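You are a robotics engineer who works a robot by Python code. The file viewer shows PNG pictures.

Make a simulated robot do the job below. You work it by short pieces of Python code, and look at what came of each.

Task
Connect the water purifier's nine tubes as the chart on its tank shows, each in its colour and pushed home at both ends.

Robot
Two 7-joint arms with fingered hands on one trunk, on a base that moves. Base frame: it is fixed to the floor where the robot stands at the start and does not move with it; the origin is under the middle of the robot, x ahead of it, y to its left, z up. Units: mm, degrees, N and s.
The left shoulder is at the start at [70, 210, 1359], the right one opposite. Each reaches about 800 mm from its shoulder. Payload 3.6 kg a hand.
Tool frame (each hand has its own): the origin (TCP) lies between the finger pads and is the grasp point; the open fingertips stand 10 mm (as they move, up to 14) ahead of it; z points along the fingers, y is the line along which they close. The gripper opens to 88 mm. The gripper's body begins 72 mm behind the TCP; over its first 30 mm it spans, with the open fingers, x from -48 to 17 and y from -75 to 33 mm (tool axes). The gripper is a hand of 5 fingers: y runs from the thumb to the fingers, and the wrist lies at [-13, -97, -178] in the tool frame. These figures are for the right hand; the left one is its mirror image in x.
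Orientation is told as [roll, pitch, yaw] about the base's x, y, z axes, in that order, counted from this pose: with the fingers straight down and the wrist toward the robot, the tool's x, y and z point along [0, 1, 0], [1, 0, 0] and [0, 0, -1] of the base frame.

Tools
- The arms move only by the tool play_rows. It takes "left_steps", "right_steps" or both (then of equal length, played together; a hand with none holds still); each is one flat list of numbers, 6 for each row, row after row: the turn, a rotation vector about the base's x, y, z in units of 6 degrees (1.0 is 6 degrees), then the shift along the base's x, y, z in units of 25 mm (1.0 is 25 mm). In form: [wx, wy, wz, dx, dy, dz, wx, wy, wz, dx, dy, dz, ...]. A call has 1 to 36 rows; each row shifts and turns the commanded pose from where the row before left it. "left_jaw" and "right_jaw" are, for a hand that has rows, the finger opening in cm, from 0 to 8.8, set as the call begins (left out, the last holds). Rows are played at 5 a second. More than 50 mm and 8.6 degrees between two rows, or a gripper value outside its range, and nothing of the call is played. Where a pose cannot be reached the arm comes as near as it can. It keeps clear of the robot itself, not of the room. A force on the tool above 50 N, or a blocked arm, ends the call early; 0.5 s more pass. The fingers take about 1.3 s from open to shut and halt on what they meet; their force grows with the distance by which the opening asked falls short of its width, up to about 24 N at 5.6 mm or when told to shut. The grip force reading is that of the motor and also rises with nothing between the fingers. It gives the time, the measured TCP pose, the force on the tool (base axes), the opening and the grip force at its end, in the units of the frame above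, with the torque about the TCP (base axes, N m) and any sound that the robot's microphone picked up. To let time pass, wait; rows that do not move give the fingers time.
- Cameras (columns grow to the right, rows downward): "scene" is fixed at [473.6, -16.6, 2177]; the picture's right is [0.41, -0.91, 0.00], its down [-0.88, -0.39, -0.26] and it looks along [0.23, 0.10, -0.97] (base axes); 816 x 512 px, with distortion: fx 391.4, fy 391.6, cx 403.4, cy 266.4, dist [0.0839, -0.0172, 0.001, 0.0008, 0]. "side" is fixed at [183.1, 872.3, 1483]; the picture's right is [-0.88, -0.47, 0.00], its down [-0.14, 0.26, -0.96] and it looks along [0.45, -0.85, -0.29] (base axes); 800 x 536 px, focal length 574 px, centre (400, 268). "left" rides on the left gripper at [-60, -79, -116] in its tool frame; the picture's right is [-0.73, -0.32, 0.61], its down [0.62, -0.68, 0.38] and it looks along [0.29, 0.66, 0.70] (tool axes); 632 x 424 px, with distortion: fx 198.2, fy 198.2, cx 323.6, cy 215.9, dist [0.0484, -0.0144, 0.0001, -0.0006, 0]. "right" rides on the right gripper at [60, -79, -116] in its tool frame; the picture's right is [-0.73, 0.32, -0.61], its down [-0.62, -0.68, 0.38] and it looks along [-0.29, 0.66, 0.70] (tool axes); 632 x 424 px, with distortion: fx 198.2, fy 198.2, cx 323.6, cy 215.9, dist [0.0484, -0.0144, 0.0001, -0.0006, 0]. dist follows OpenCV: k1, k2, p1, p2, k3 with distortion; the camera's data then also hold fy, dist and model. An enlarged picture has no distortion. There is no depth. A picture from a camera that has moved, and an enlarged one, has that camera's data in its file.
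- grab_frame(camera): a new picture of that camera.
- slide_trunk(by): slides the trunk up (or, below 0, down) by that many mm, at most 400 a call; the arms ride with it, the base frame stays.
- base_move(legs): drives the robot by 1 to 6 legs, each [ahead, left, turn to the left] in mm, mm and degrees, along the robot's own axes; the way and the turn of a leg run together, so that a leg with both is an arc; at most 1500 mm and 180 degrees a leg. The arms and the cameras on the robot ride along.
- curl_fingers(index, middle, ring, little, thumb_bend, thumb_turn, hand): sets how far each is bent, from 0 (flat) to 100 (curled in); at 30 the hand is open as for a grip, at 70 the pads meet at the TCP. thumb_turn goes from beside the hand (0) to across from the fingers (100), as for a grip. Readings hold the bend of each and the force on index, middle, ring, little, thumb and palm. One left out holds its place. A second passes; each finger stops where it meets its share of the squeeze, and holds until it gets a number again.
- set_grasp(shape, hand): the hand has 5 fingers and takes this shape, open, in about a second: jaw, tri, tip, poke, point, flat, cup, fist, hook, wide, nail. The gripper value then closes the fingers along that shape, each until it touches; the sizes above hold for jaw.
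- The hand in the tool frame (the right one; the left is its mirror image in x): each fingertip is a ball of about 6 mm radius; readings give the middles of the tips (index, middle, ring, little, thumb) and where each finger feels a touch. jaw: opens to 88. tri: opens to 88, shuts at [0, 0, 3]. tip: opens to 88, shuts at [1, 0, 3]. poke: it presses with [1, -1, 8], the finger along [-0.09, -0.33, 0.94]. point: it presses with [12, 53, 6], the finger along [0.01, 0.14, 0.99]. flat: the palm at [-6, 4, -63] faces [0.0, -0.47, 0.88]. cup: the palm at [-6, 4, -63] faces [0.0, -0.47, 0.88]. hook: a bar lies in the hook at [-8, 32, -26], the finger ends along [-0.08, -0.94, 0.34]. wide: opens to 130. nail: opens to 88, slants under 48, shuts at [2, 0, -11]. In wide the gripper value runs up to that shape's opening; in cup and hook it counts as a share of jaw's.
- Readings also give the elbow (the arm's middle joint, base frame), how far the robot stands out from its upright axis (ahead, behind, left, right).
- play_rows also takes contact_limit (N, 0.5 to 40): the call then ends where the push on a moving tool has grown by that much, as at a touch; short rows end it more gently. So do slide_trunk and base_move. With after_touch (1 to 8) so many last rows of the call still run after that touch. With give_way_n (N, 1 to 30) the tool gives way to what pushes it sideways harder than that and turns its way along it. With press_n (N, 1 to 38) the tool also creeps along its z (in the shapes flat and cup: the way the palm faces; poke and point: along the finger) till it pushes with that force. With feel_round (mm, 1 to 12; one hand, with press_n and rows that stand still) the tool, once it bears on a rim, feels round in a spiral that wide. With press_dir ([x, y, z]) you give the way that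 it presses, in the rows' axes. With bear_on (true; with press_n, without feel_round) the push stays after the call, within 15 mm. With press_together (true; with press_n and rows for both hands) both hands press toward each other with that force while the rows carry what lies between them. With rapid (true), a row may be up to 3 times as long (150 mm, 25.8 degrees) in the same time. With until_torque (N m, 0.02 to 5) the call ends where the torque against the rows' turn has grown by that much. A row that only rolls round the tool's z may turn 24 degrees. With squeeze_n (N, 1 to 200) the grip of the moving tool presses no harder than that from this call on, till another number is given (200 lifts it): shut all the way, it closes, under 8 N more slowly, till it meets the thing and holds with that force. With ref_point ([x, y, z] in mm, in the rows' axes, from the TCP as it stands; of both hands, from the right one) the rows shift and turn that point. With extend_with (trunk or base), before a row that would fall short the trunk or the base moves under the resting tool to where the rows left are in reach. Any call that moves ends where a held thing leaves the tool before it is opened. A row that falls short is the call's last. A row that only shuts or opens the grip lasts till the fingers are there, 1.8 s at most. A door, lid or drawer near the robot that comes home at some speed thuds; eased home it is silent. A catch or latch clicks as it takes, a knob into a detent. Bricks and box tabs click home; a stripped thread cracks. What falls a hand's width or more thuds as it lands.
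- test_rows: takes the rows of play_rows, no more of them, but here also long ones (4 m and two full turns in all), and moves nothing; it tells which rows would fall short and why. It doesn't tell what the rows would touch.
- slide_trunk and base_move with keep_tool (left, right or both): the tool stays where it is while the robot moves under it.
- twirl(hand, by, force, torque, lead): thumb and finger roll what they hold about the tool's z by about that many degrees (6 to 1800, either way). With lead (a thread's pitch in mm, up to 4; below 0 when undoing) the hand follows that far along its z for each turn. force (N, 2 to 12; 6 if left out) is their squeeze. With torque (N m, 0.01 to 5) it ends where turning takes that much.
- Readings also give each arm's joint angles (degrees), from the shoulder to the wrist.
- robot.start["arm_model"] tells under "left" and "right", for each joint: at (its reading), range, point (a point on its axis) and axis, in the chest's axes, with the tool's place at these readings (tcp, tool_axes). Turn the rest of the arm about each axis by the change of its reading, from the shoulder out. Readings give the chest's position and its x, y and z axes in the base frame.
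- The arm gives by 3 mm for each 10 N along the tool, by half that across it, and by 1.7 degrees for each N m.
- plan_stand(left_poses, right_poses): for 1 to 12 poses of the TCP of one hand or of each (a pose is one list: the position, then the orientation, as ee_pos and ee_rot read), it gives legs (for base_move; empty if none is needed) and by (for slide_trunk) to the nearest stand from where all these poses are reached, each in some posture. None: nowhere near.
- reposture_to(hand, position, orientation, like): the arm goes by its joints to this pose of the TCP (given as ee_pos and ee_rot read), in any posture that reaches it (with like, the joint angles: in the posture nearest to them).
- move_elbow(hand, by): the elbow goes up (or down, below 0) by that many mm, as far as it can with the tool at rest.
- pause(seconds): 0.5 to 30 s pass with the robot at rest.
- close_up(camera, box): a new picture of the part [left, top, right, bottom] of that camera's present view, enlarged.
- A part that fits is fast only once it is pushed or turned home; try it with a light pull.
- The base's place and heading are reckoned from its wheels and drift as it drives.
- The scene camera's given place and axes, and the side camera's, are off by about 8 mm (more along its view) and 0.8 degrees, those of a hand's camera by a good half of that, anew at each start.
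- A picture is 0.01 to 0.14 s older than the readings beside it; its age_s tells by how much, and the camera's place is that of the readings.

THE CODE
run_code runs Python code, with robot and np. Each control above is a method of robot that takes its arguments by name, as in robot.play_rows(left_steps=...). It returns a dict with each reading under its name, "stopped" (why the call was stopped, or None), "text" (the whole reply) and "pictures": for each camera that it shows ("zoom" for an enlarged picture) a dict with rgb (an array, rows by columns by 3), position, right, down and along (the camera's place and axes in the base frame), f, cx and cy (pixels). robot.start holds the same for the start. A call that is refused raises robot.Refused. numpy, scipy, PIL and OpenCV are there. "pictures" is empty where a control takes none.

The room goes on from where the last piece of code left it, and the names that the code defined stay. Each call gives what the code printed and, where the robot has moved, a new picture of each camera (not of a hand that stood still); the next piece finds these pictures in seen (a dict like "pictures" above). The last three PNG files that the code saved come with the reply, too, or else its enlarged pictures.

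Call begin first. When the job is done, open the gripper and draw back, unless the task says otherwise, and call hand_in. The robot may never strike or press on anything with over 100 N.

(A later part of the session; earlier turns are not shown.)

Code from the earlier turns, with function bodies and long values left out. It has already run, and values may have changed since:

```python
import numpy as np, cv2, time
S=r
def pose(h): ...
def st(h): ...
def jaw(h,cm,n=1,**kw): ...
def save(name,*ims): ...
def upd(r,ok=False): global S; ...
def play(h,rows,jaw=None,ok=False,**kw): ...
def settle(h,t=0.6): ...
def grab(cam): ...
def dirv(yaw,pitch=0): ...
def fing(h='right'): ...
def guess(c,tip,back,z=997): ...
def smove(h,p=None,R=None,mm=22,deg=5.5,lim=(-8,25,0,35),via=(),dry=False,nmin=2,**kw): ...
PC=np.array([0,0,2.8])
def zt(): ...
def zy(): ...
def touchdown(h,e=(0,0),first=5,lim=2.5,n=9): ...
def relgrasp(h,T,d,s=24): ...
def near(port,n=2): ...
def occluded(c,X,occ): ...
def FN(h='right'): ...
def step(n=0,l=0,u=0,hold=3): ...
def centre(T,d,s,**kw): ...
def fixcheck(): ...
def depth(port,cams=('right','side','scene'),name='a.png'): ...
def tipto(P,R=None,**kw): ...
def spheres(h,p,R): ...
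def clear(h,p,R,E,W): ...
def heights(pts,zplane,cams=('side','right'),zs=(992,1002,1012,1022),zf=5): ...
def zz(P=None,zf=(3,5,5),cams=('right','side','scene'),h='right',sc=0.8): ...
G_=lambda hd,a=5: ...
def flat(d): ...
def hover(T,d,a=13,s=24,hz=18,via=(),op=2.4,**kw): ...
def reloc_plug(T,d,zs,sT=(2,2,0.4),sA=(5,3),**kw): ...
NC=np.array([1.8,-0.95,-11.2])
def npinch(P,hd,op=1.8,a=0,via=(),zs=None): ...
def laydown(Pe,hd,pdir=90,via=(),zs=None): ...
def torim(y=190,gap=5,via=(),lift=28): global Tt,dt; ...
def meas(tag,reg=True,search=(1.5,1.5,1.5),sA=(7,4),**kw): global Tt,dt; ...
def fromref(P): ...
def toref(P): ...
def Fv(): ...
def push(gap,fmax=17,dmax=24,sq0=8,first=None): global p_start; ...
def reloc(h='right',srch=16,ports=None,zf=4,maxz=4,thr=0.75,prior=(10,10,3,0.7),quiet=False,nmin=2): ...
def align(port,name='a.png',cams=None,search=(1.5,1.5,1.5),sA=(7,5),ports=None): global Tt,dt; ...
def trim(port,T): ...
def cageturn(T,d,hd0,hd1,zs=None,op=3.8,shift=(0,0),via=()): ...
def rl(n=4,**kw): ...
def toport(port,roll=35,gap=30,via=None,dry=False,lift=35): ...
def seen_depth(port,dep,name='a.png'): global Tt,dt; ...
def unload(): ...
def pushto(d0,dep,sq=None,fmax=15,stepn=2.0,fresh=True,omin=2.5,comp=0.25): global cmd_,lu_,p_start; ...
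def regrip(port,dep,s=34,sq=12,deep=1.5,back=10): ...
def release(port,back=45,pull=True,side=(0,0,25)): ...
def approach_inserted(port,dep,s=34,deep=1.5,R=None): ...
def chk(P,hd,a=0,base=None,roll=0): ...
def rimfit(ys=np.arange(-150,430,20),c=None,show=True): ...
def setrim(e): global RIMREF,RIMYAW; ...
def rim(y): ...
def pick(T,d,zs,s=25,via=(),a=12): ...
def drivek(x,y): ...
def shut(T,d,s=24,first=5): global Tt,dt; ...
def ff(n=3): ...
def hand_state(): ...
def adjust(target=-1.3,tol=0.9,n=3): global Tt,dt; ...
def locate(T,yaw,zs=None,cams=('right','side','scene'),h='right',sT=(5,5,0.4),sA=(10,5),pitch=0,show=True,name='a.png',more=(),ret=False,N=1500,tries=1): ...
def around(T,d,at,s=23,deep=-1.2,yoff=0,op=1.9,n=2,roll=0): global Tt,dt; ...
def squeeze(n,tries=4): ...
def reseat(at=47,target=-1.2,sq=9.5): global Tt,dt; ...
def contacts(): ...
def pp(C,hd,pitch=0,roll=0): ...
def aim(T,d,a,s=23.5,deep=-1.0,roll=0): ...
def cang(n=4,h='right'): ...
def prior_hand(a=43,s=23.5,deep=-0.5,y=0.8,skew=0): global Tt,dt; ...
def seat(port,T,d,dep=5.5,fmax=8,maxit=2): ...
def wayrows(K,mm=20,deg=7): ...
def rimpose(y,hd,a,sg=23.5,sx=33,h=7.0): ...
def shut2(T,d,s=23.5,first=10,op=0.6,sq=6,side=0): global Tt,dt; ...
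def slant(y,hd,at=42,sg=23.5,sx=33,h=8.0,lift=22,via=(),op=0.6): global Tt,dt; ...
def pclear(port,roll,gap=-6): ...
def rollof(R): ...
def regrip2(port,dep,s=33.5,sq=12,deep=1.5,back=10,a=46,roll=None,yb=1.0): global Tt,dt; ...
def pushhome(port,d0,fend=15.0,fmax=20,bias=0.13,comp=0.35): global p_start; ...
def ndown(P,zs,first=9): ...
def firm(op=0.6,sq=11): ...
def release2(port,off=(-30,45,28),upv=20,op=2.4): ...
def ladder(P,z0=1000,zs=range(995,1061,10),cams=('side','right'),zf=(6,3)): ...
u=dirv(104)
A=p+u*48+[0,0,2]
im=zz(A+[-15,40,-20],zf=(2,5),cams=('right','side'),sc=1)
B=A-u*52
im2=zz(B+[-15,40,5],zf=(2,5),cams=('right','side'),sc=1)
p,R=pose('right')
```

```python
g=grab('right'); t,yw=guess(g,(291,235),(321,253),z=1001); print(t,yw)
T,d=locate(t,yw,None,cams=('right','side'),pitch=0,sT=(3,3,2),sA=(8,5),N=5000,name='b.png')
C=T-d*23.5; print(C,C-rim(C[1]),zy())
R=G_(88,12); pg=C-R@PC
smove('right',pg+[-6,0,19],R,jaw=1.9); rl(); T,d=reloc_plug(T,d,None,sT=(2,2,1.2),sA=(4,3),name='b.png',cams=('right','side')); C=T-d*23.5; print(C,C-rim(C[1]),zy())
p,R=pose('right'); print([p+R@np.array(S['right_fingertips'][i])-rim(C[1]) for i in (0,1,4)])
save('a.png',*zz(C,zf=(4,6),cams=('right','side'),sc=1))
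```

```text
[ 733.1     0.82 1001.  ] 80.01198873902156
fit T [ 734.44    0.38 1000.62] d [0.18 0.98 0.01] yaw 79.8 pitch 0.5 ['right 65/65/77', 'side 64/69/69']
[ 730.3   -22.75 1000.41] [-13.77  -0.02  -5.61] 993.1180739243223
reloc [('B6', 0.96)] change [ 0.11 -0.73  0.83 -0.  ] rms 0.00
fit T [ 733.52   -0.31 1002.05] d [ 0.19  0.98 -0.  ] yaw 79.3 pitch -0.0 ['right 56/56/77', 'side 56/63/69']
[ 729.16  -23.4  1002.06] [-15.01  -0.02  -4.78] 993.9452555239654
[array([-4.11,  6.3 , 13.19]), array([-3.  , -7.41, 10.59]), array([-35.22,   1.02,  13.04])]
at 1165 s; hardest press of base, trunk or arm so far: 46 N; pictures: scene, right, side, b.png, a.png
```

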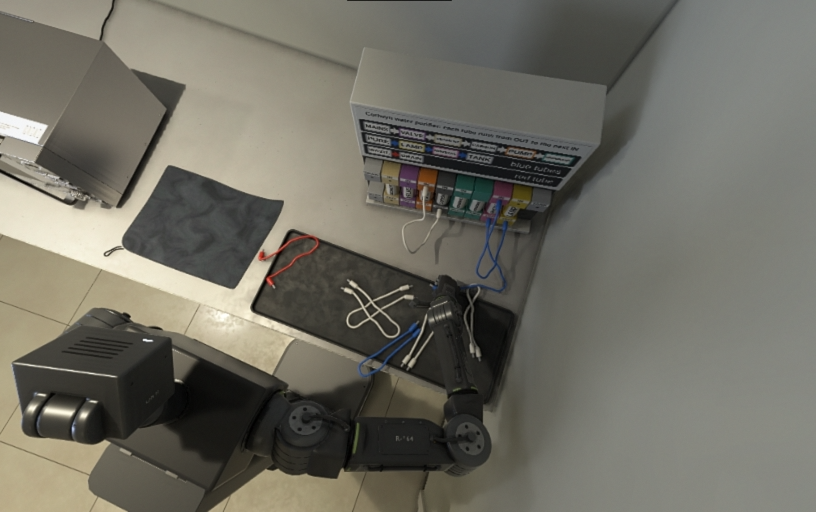

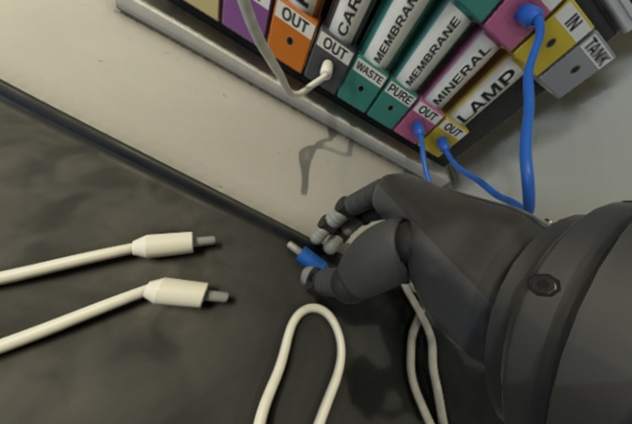

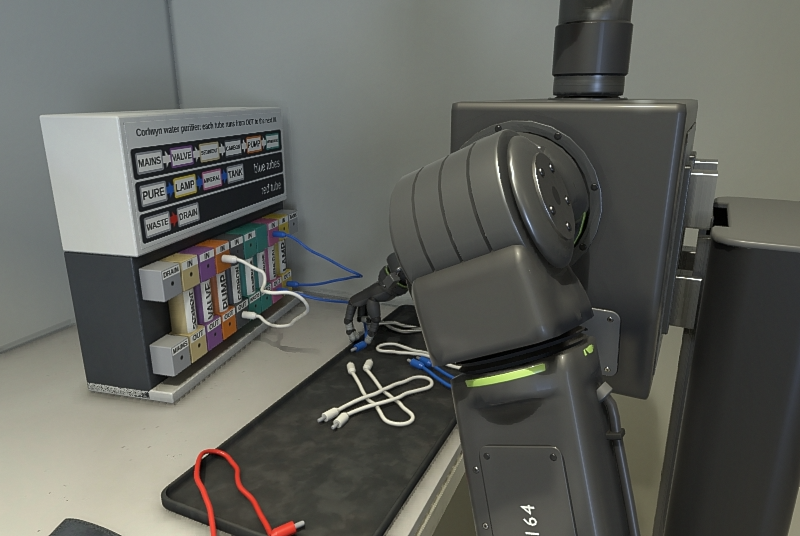

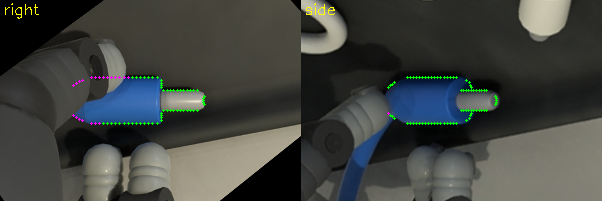

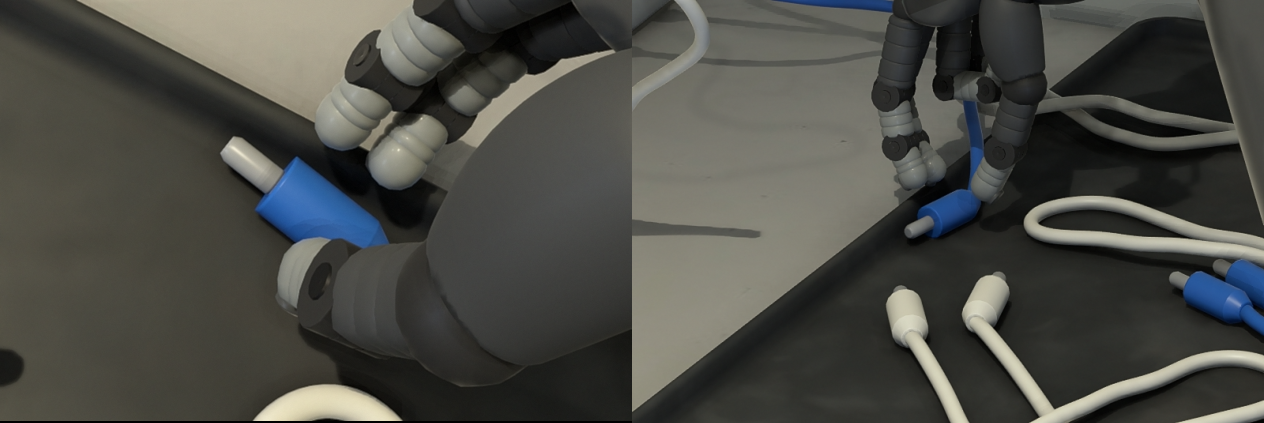

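```python
rows=[]
for dx,dz in [(-2,-3.6),(-4.8,-3.4),(-4.7,-3.8),(-4,-3.0)]: rows+=[[0,0,0,dx/50,0,dz/50]]*2
r=play('right',rows+[[0]*6],contact_limit=3,ok=True); fing(); p,R=pose('right'); print([p+R@np.array(S['right_fingertips'][i])-rim(C[1]) for i in (0,1,4)])
Tg=p+R@(PC+[0,2,0])+dirv(86)*23.5; Tg[2]=1001.5
T,d=locate(Tg,86,None,cams=('right','side'),sT=(3,3,1.5),sA=(10,4),N=5000,name='b.png'); print(relgrasp('right',T,d,23.5))
save('a.png',*zz(T-d*24,zf=(4,6),cams=('right','side'),sc=1))
```

```text
>> stopped in row 6 (right hand): the force on the tool changed by as much as was asked; the commanded pose now lies on the row's line, as far along as the tool got
  tips [[6.6, 15.1, 4.0], [-6.5, 14.7, 3.0], [0.3, -15.8, 2.8]] touch [[-7.0, 12.2, 8.3]] f [0.1, 0.3, 0.0, 0.0, 0.1, 0.1] open 17.9 grip 0.1 t 1167.0
[array([-9.61,  6.5 ,  5.79]), array([-10.48,  -6.51,   4.13]), array([-40.72,   1.22,   5.64])]
fit T [ 728.36   -0.17 1002.84] d [0.16 0.99 0.02] yaw 80.8 pitch 1.0 ['right 49/49/77', 'side 48/51/69']
[-2.15  5.38  9.8 ]
at 1167 s; hardest press of base, trunk or arm so far: 46 N; pictures: scene, right, side, b.png, a.png
```

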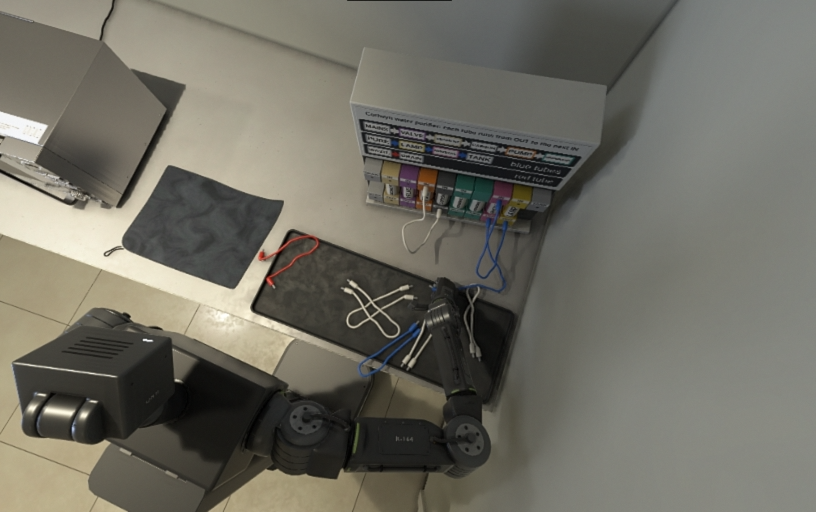

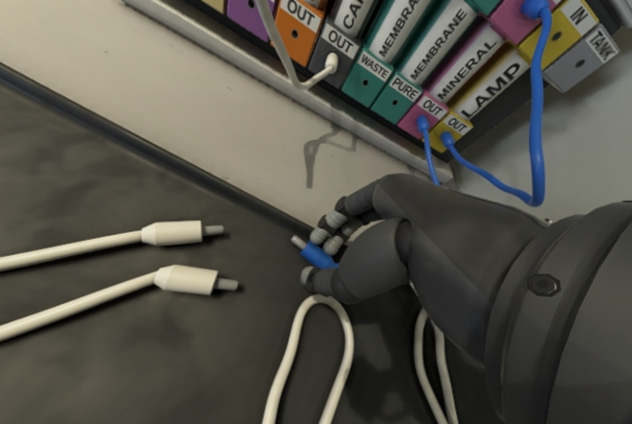

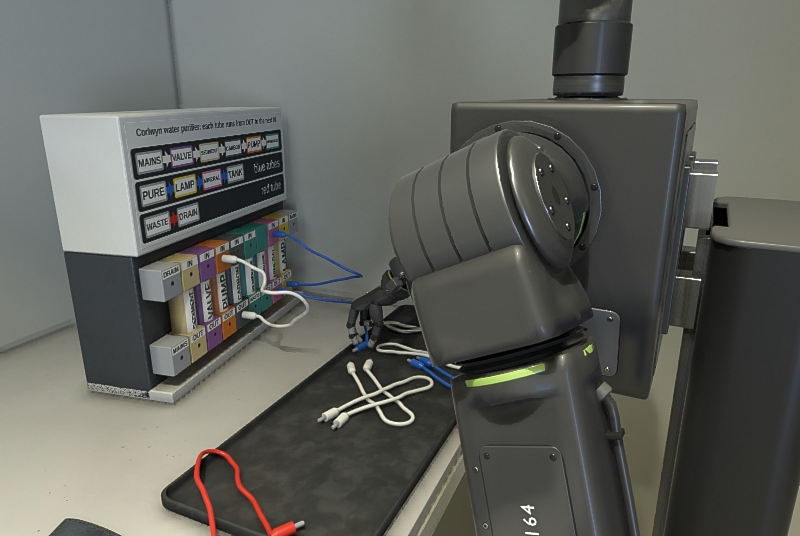

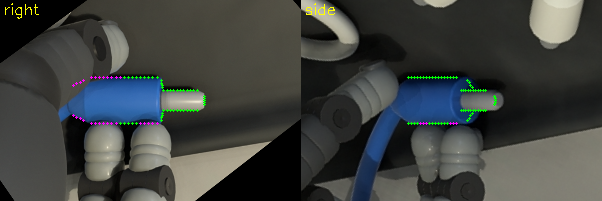

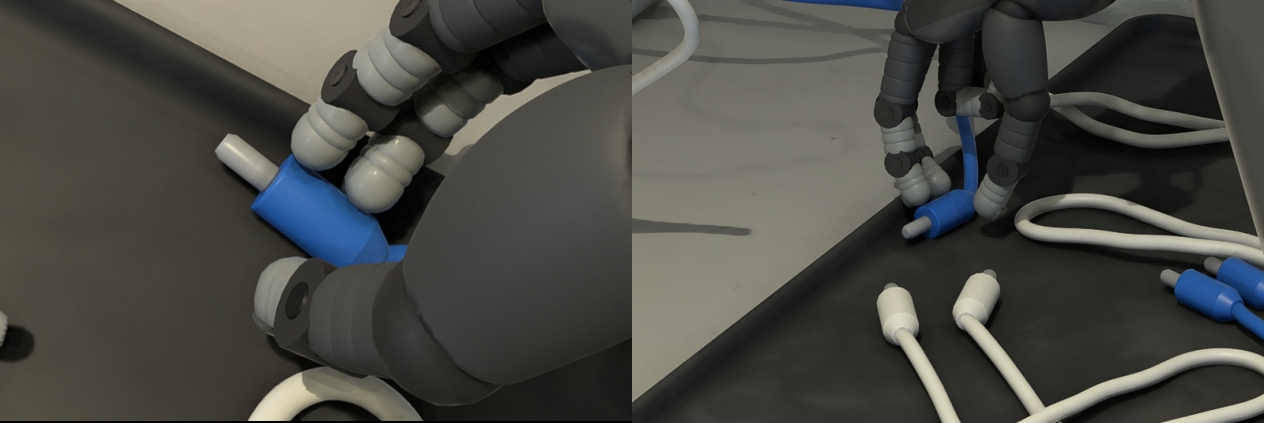

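```python
rows=[]
for dx,dz in [(-5,-1.5),(-4,-2.5),(-2.5,-2.5)]: rows+=[[0,0,0,dx/50,0,dz/50]]*2
r=play('right',rows+[[0]*6],contact_limit=5,ok=True); fing(); p,R=pose('right'); print([p+R@np.array(S['right_fingertips'][i])-rim(C[1]) for i in (0,1,4)])
Tg=p+R@(PC+[0,3,0])+dirv(84)*23.5; Tg[2]=1002
T,d=locate(Tg,84,None,cams=('right','side'),sT=(3,3,1.5),sA=(8,4),N=5000,name='b.png'); print(relgrasp('right',T,d,23.5))
```

```text
>> stopped in row 5 (right hand): the force on the tool changed by as much as was asked; the commanded pose now lies on the row's line, as far along as the tool got
  tips [[6.6, 15.1, 4.0], [-7.1, 14.4, 3.4], [0.3, -15.8, 2.8]] touch [[-6.8, 10.8, 7.8]] f [0.0, 1.2, 0.1, 0.0, 0.1, 0.1] open 17.1 grip 0.1 t 1168.8
[array([-16.6 ,   7.5 ,   4.72]), array([-17.79,  -6.01,   2.55]), array([-47.71,   2.22,   4.52])]
fit T [ 723.08    0.62 1001.02] d [ 0.12  0.99 -0.  ] yaw 83.3 pitch -0.1 ['right 48/49/77', 'side 52/53/69']
[-2.46  8.07 10.04]
at 1169 s; hardest press of base, trunk or arm so far: 46 N; pictures: scene, right, side, b.png
```

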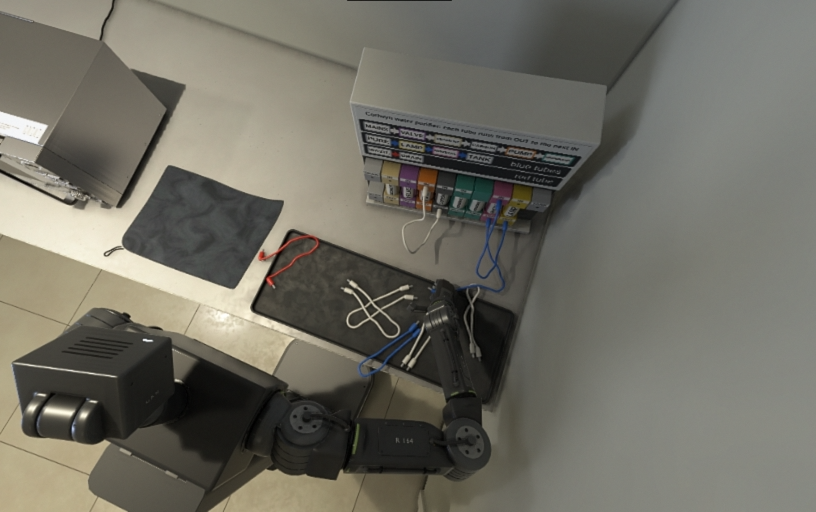

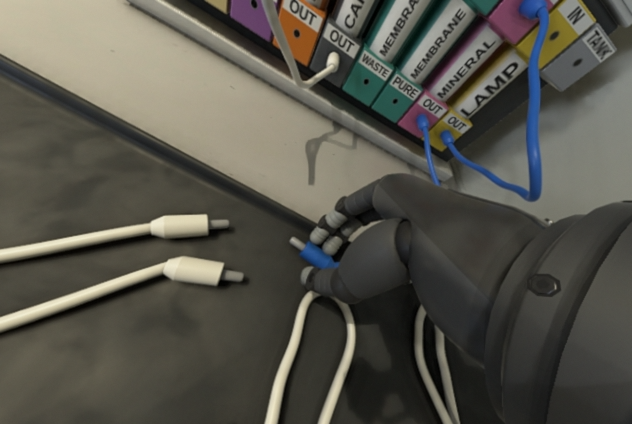

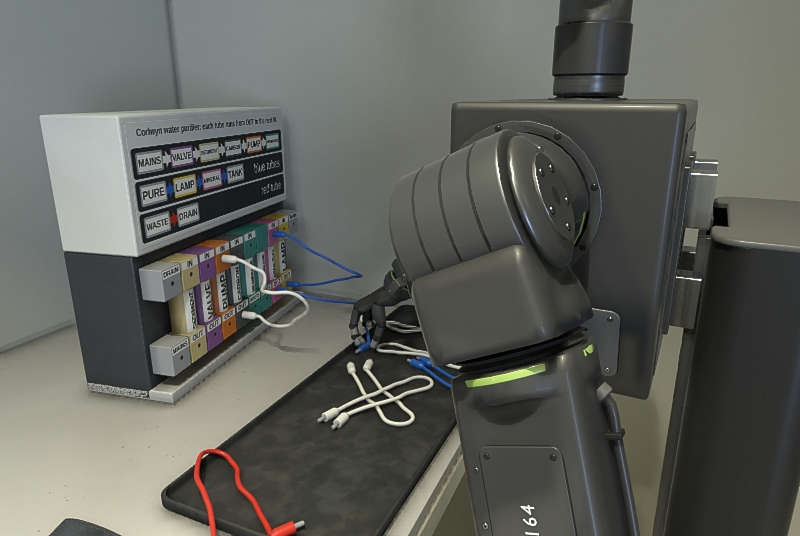

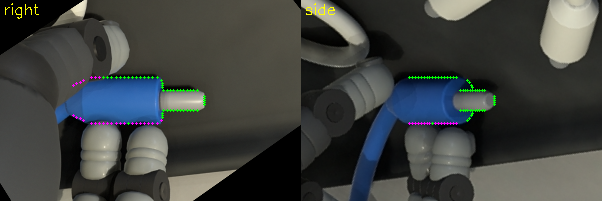

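```python
rows=[[0,0,0,3/25,0,0.5/25],[0,0,0,3/25,0,-1.5/25],[0,0,0,0.5/25,0,-2.5/25],[0]*6,[0]*6]
r=play('right',rows); fing(); p,R=pose('right'); print([p+R@np.array(S['right_fingertips'][i])-rim(C[1]) for i in (0,1,4)],S['right_wrist_force'])
r=play('right',[[0,0,0,-3/25,0,-0.5/25]]*3+[[0]*6]*2); fing(); p,R=pose('right'); print([p+R@np.array(S['right_fingertips'][i])-rim(C[1]) for i in (0,1,4)],S['right_wrist_force'])
Tg=p+R@(PC+[0,4,0])+dirv(85)*23.5; Tg[2]=1001.5
T,d=locate(Tg,85,None,cams=('right','side'),sT=(3,3,1.5),sA=(8,4),N=5000,name='b.png'); print(relgrasp('right',T,d,23.5),T-d*23.5-rim(C[1]))
```

```text
tips [[6.6, 15.1, 4.0], [-7.4, 14.1, 2.2], [0.3, -15.8, 2.8]] touch [[-7.0, 21.5, 3.2]] f [0.0, 4.3, 0.0, 0.0, 0.1, 0.0] open 17.6 grip 0.0 t 1170.4
[array([-9.59,  7.39,  3.36]), array([-11.1 ,  -6.64,   2.32]), array([-40.71,   2.12,   3.06])] [-1.8, -1.6, 3.7]
  tips [[6.8, 14.8, 3.7], [-7.6, 17.4, 4.4], [0.3, -15.8, 2.8]] touch [[-7.6, 17.2, 4.4]] f [0.2, 3.8, 0.0, 0.0, 0.1, 0.1] open 20.2 grip 0.1 t 1172.0
[array([-17.79,   7.67,   2.34]), array([-15.65,  -6.39,  -1.19]), array([-48.6 ,   2.19,   1.61])] [1.1, 0.5, 3.2]
fit T [ 718.      0.79 1001.37] d [-0.06  1.    0.02] yaw 93.6 pitch 1.0 ['right 50/50/77', 'side 48/52/69']
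[-1.86  8.07  7.45] [-24.68   0.72  -5.87]
at 1172 s; hardest press of base, trunk or arm so far: 46 N; pictures: scene, right, side, b.png
```

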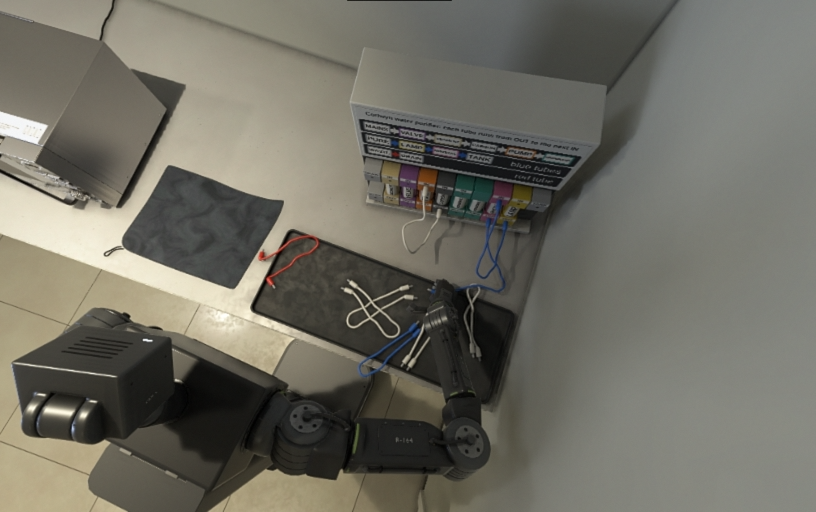

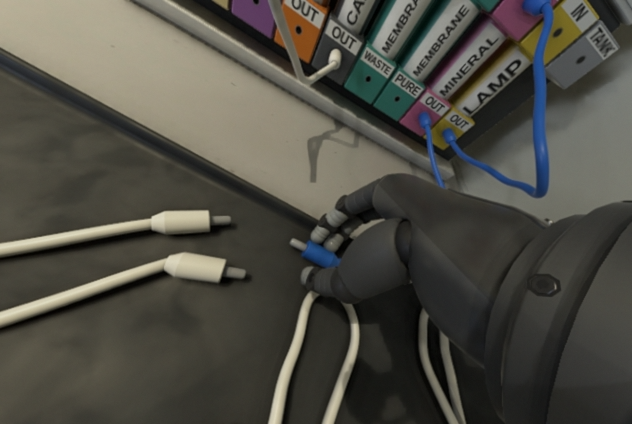

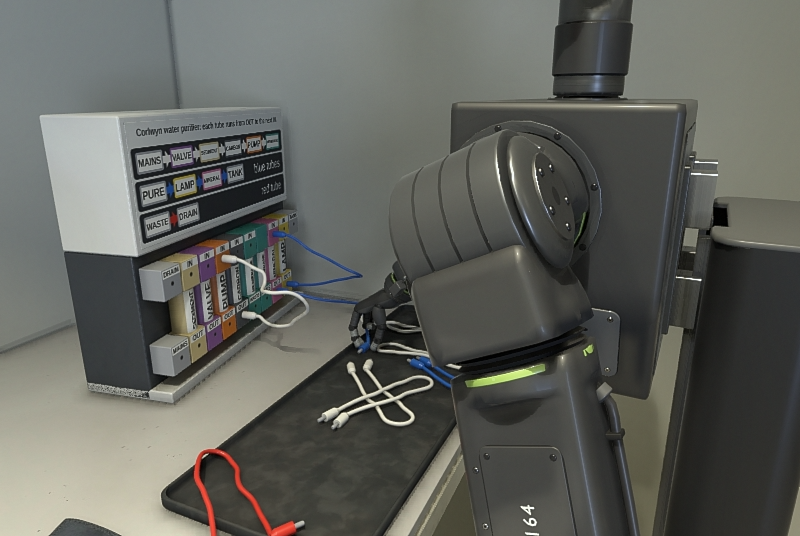

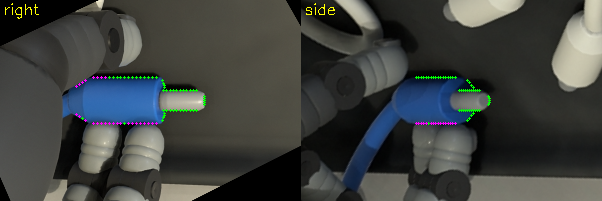

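```python
r=play('right',[[0,0,0,-0.5/25,0,1.8/25],[0]*6]+[[0,0,0,-3/25,0,0]]*2+[[0]*6]*2); fing(); p,R=pose('right'); print([p+R@np.array(S['right_fingertips'][i])-rim(C[1]) for i in (0,1,4)],S['right_wrist_force'])
Tg=p+R@(PC+[0,6,0])+dirv(90)*23.5; Tg[2]=1001.5
T,d=locate(Tg,90,None,cams=('right','side'),sT=(3,3,1.5),sA=(8,4),N=5000,name='b.png'); print(relgrasp('right',T,d,23.5),T-d*23.5-rim(C[1]))
save('a.png',*zz(T-d*24,zf=(4,6),cams=('right','side'),sc=1))
```

```text
tips [[7.0, 16.5, 4.2], [-7.6, 15.0, 3.8], [0.3, -15.8, 2.8]] touch [[-8.1, 11.6, 5.5]] f [0.1, 3.3, 0.1, 0.1, 0.1, 0.1] open 17.9 grip 0.0 t 1173.7
[array([-22.38,   7.51,   2.69]), array([-24.36,  -6.82,   0.14]), array([-54.9 ,   1.79,   2.43])] [2.4, -0.1, 2.8]
fit T [ 712.08    0.99 1002.53] d [0.05 1.   0.02] yaw 87.1 pitch 1.0 ['right 52/52/77', 'side 46/49/69']
[-1.31  5.8   7.18] [-33.26   0.9   -4.73]
at 1174 s; hardest press of base, trunk or arm so far: 46 N; pictures: scene, right, side, b.png, a.png
```

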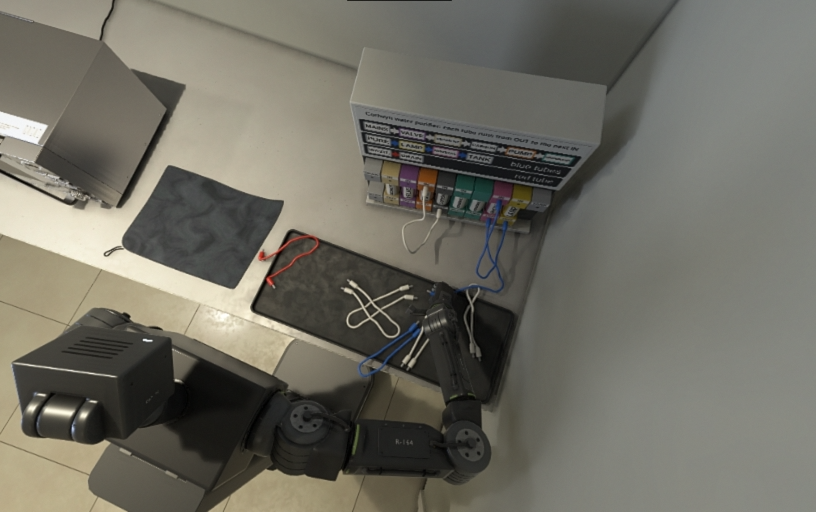

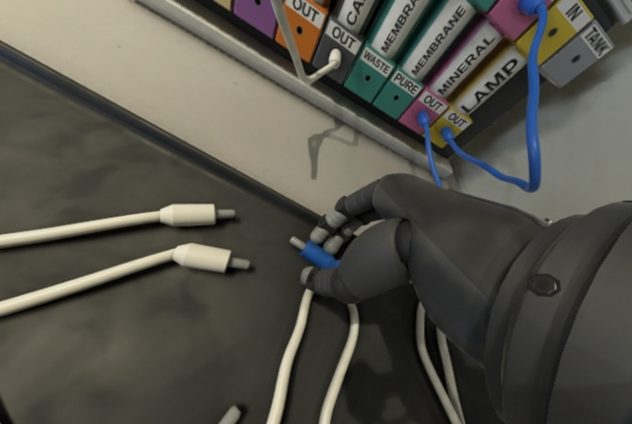

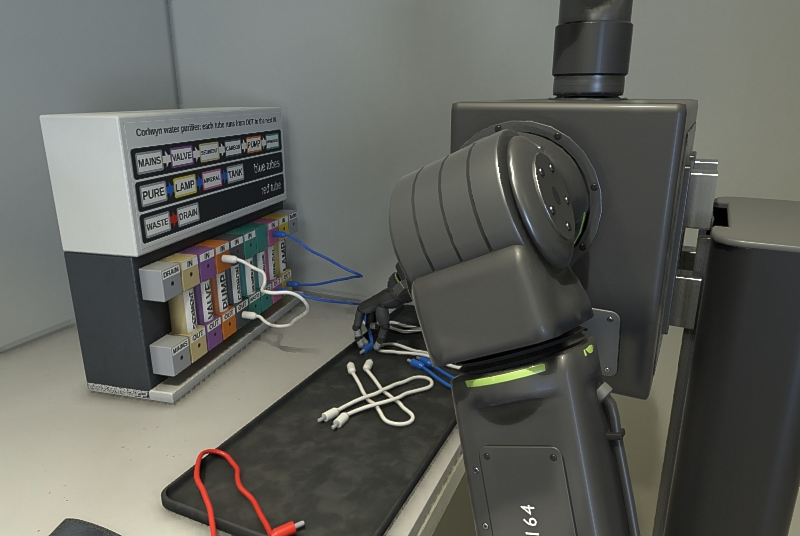

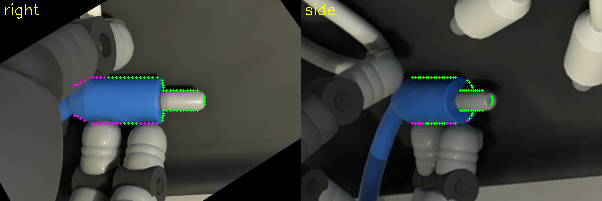

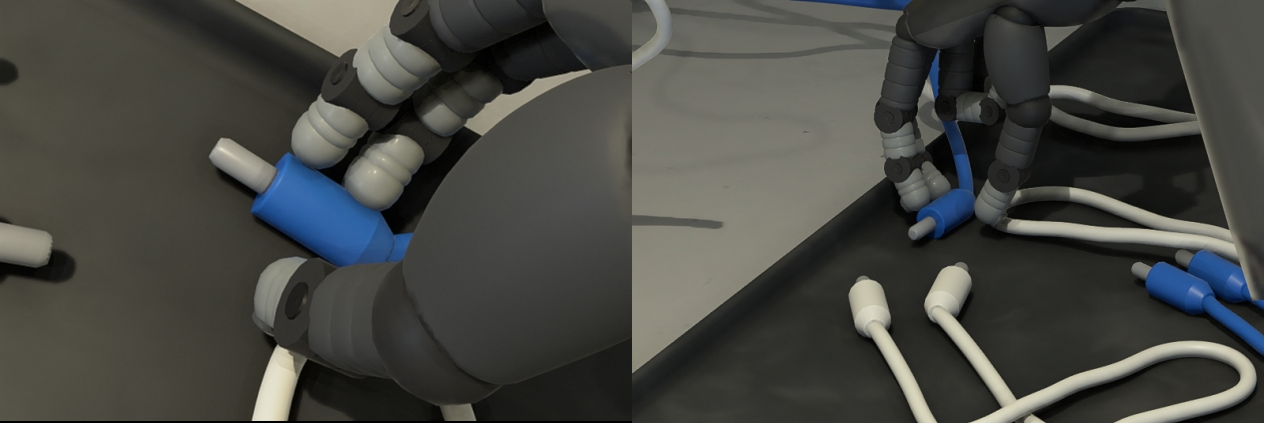

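```python
play('right',[[0,0,0,2/25,0,1/25]]+[[0,0,0,2/25,0,0]]+[[0]*6]*2)
T,d=reloc_plug(T,d,None,sT=(2,2,1.2),sA=(4,3),name='b.png',cams=('right','side')); print(relgrasp('right',T,d,23.5))
shut2(T,d,first=1.5,side=-0.5)
slant(-12,60)
A=cang(2)
if S['right_opening']>8 and A[1]<-10: im=firm()
else: im=meas('slant',search=(1.5,1.5,1.2),sA=(10,6)); print(np.round(hand_state(),1)); contacts()
save('a.png',im)
```

```text
fit T [ 714.76    0.12 1001.16] d [0.05 1.   0.01] yaw 87.2 pitch 0.7 ['right 51/51/77', 'side 57/60/69']
[-1.65  6.26  8.65]
  >> stopped in row 4 (right hand): the force on the tool changed by as much as was asked; the commanded pose now lies on the row's line, as far along as the tool got
  rel at touch [-1.22  0.62  7.1 ] PCz-Cz 7.2
  tips [[6.3, 8.4, 2.8], [-7.7, 10.4, 3.3], [0.9, -9.9, 2.7]] touch [[7.4, 6.2, 5.3], [-7.4, 5.7, 4.1], [0.0, -5.9, 4.9]] f [2.1, 3.3, 0.0, 0.1, 4.6, 0.0] open 10.8 grip 5.2 t 1177.8
  >> stopped in row 3 (right hand): the held thing left the tool; the commanded pose is now the measured one
Traceback (most recent call last):
  File "code241", line 4, in <module>
    slant(-12,60)
    ~~~~~^^^^^^^^
  File "code207", line 21, in slant
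    play('right',wayrows(K,mm=24,deg=8)); print('  at rim',ff(),'t',S['time'],pose('right')[0]-p1)
    ~~~~^^^^^^^^^^^^^^^^^^^^^^^^^^^^^^^^
  File "code9", line 17, in play
    r=upd(robot.play_rows(**a,**kw),ok)
  File "code9", line 11, in upd
    if (r.get('stopped') and not ok) or bad: raise Halt(str(r.get('stopped')))
                                             ^^^^^^^^^^^^^^^^^^^^^^^^^^^^^^^^^
Halt: stopped in row 3 (right hand): the held thing left the tool; the commanded pose is now the measured one
at 1179 s; hardest press of base, trunk or arm so far: 46 N; pictures: scene, right, side, b.png
```

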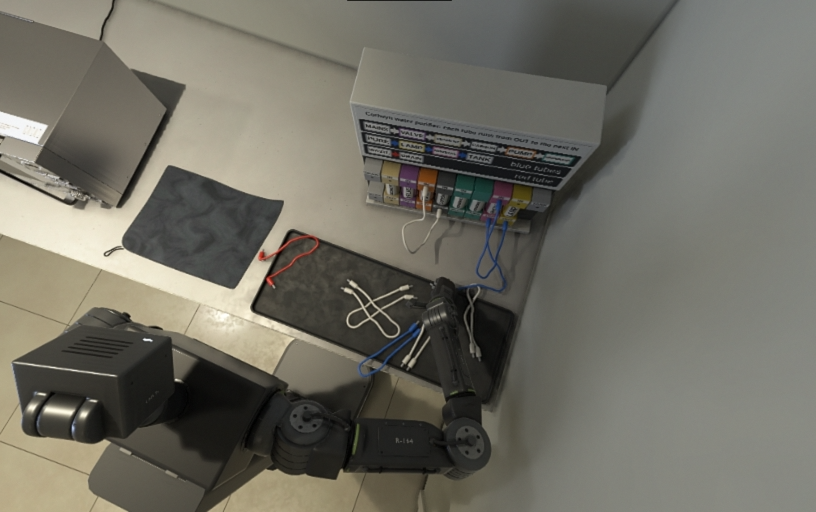

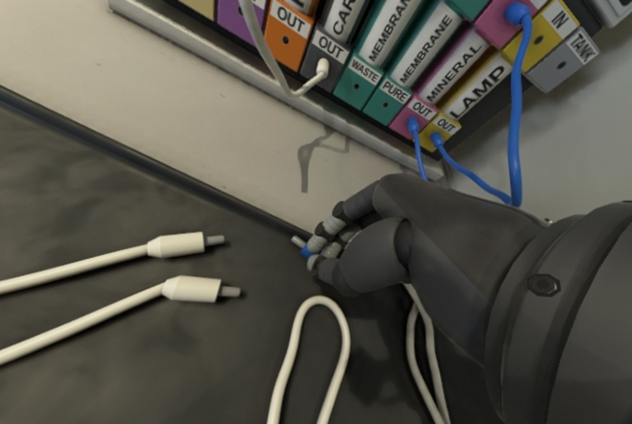

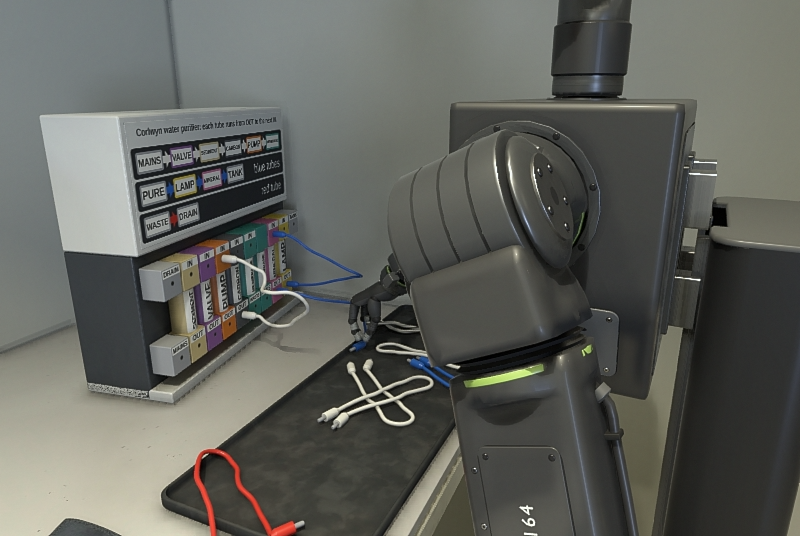

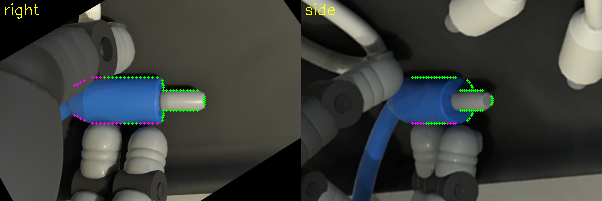

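```python
p,R=pose('right'); R=G_(88,12); jaw('right',1.9,3)
C=np.array([729,-23.4,1001.5]); smove('right',C-R@PC+[-6,0,19],R); rl()
T,d=locate([733.5,-0.3,1001.5],80,None,cams=('right','side'),sT=(4,4,1.5),sA=(8,4),N=5000,name='b.png'); C=T-d*23.5; print(C-rim(C[1]))
def mid(): p,R=pose('right'); return p+R@np.array(S['right_fingertips'][1])-rim(C[1])
def fmax_(): return max(S['right_finger forces'][:5])
e=C[1]-(pose('right')[0]+R@PC)[1]; m=mid()
play('right',[[0,0,0,(-5-m[0])/25,e/25,(7-m[2])/25]]+[[0]*6]*2); print(mid(),ff())
for k in range(9):
    play('right',[[0,0,0,-3.5/25,0,0]]*2+[[0]*6]); a_=mid()
    if fmax_()>2.5: play('right',[[0,0,0,1/25,0,1/25]]+[[0]*6])
    play('right',[[0,0,0,2.5/25,0,-0.8/25]]+[[0]*6])
    for j in range(3):
        if fmax_()>0.8: break
        play('right',[[0,0,0,0,0,-1.2/25]]+[[0]*6]*2)
    print(k,a_,mid(),ff())
    if mid()[0]<-27 and mid()[2]<-3: break
    if mid()[0]<-38: break
p,R=pose('right'); Tg=p+R@(PC+[0,4,0])+dirv(90)*23.5; Tg[2]=1001.5
T,d=locate(Tg,90,None,cams=('right','side'),sT=(3,3,1.5),sA=(10,4),N=5000,name='b.png'); print(relgrasp('right',T,d,23.5),T-d*23.5-rim(C[1]))
save('a.png',*zz(T-d*24,zf=(4,6),cams=('right','side'),sc=1))
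```

```text
reloc [('B3', 0.99), ('B6', 0.96)] change [-0.31  0.54  0.59 -0.01] rms 0.01
fit T [ 736.9     0.48 1001.45] d [ 0.21  0.98 -0.03] yaw 77.9 pitch -1.8 ['right 59/63/77', 'side 71/77/77']
[-11.82  -0.02  -5.24]
[-4.96 -6.39  6.06] I 0.0 M 0.3 T 0.0 o 18.9
0 [-12.25  -6.7    7.9 ] [-9.75 -7.5   6.  ] I 0.0 M 1.2 T 0.1 o 18.8
1 [-16.13  -5.83   5.08] [-13.68  -6.85   2.  ] I 0.0 M 1.8 T 0.0 o 19.0
2 [-18.41  -5.56   2.58] [-18.34  -5.27   1.47] I 0.0 M 1.0 T 0.1 o 19.3
3 [-23.03  -6.42   2.23] [-20.61  -7.71  -0.58] I 0.0 M 1.9 T 0.0 o 18.2
4 [-26.92  -7.71   1.37] [-24.74  -5.9    0.09] I 0.1 M 3.1 T 0.0 o 18.7
5 [-29.8   -7.68   1.64] [-27.41  -7.28  -4.15] I 0.0 M 0.3 T 0.0 o 19.2
fit T [ 696.69    2.44 1007.55] d [-0.1   0.99  0.06] yaw 95.9 pitch 3.2 ['right 52/59/77', 'side 36/42/64']
[ 1.88 -1.19 -1.22] [-44.71   1.58  -1.2 ]
at 1201 s; hardest press of base, trunk or arm so far: 46 N; pictures: scene, right, side, b.png, a.png
```

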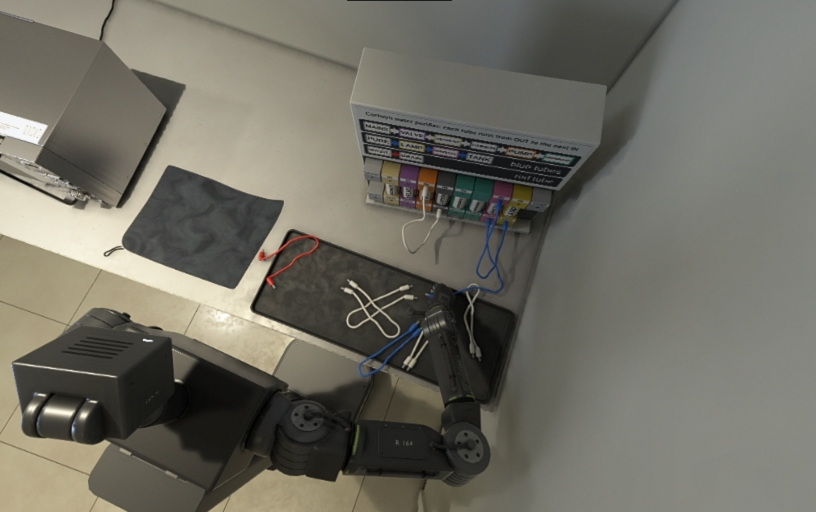

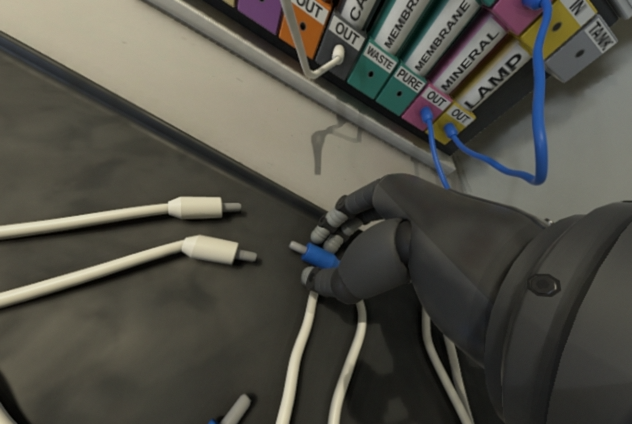

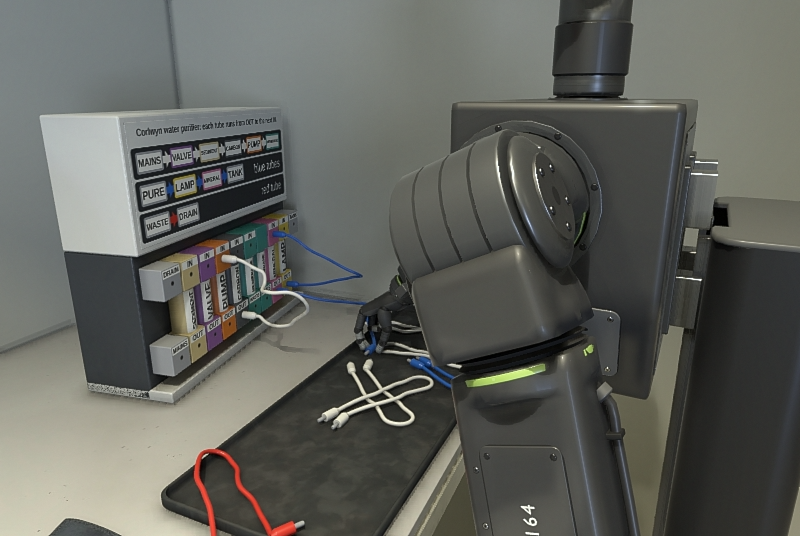

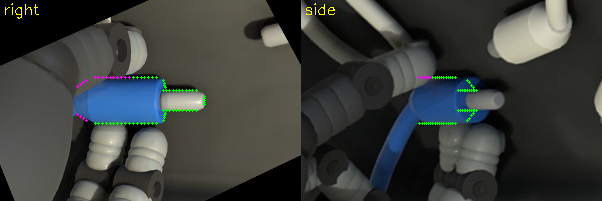

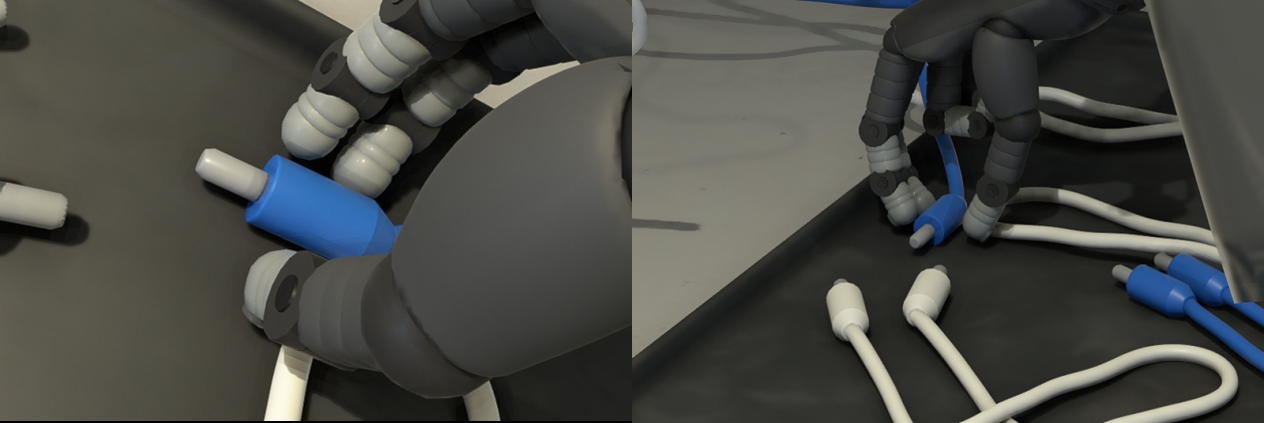

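```python
T,d=locate([700,2,1000.5],96,None,cams=('right','side'),pitch=-9,sT=(2,2,1.5),sA=(5,5),N=6000,name='b.png'); print(relgrasp('right',T,d,23.5),T-d*23.5-rim(C[1]))
p,R=pose('right'); Tt=R.T@(T-p); dt=R.T@d; print(np.round(hand_state(),1)); contacts()
```

```text
fit T [ 696.8     2.43 1007.38] d [-0.1   0.99  0.05] yaw 95.7 pitch 2.9 ['right 52/60/77', 'side 38/41/64']
[ 1.85 -1.14 -1.17] [-44.66   1.56  -1.26]
[25.3  1.7  8.8]
  tips: I s20.9 y18.5 up-1.7 r18.5 ang-5 | M s34.2 y16.2 up-2.6 r16.4 ang-9 | R s52.3 y-8.8 up44.8 r45.7 ang79 | L s63.3 y-11.2 up48.4 r49.6 ang77 | T s23.2 y-14.6 up-1.9 r14.7 ang-8
  touch: s34.0 y11.3 up-2.6 ang-13
at 1201 s; hardest press of base, trunk or arm so far: 46 N; pictures: b.png
```

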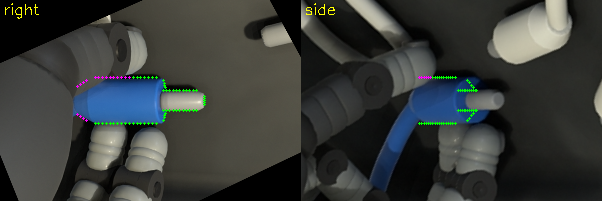

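```python
play('right',[[0,0,0,0,1.2/25,0]]); touchdown('right',(0,0),first=0.5,lim=2.5,n=3); print(mid())
play('right',[[0]*6]*4,0.6,squeeze_n=6,press_n=4,press_dir=[0,0,-1]); fing(); print(mid())
prior_hand(14,24,-1.5,0.8); cang(2)
rl(); im=meas('shut',reg=False,search=(1.5,1.5,1.2),sA=(8,5),cams=('right','side')); print(np.round(hand_state(),1)); contacts(); save('a.png',im)
```

```text
>> stopped in row 4 (right hand): the force on the tool changed by as much as was asked; the commanded pose now lies on the row's line, as far along as the tool got
[-28.45  -6.01  -2.82]
  tips [[7.0, 10.7, 2.8], [-6.9, 12.1, 1.9], [-0.1, -10.8, 1.7]] touch [[6.4, 5.5, 3.9], [-8.7, 9.0, 6.6], [1.3, -7.2, 3.6]] f [2.3, 6.5, 0.0, 0.0, 6.2, 0.0] open 11.3 grip 6.0 t 1205.2
[-32.33  -5.63  -2.81]
  contact angles I 15 M 61 T 25 I 2.1 M 7.0 T 6.0 o 10.7 y [ 10.7  12.1 -10.8]
reloc [('B3', 0.98), ('B5', 0.97), ('T8', 0.97)] change [ 0.16  1.11 -0.92  0.02] rms 0.04
shut t 1205.5 grip 6.4 [2.1, 7.0, 0.0, 0.0, 6.0, 0.0]
fit T [701.1    2.35 999.9 ] d [-0.06  1.   -0.  ] yaw 93.3 pitch -0.1 ['right 38/38/77', 'side 32/34/64']
  in hand: tip [21.63  0.59 12.79] a 11.8 skew -5.4 s 23.1 y 2.8 deep -5.3
[23.1 -5.7 11.8]
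  tips: I s17.3 y8.5 up6.8 r10.9 ang39 | M s31.1 y8.6 up4.8 r9.9 ang29 | R s54.9 y-11.0 up58.7 r59.8 ang79 | L s65.6 y-11.5 up59.2 r60.4 ang79 | T s22.4 y-13.6 up6.4 r15.0 ang25
  touch: s16.4 y4.3 up5.5 ang52 | s31.8 y6.3 up0.3 ang3 | s20.8 y-9.9 up4.5 ang24
at 1206 s; hardest press of base, trunk or arm so far: 46 N; pictures: scene, right, side, a.png
```

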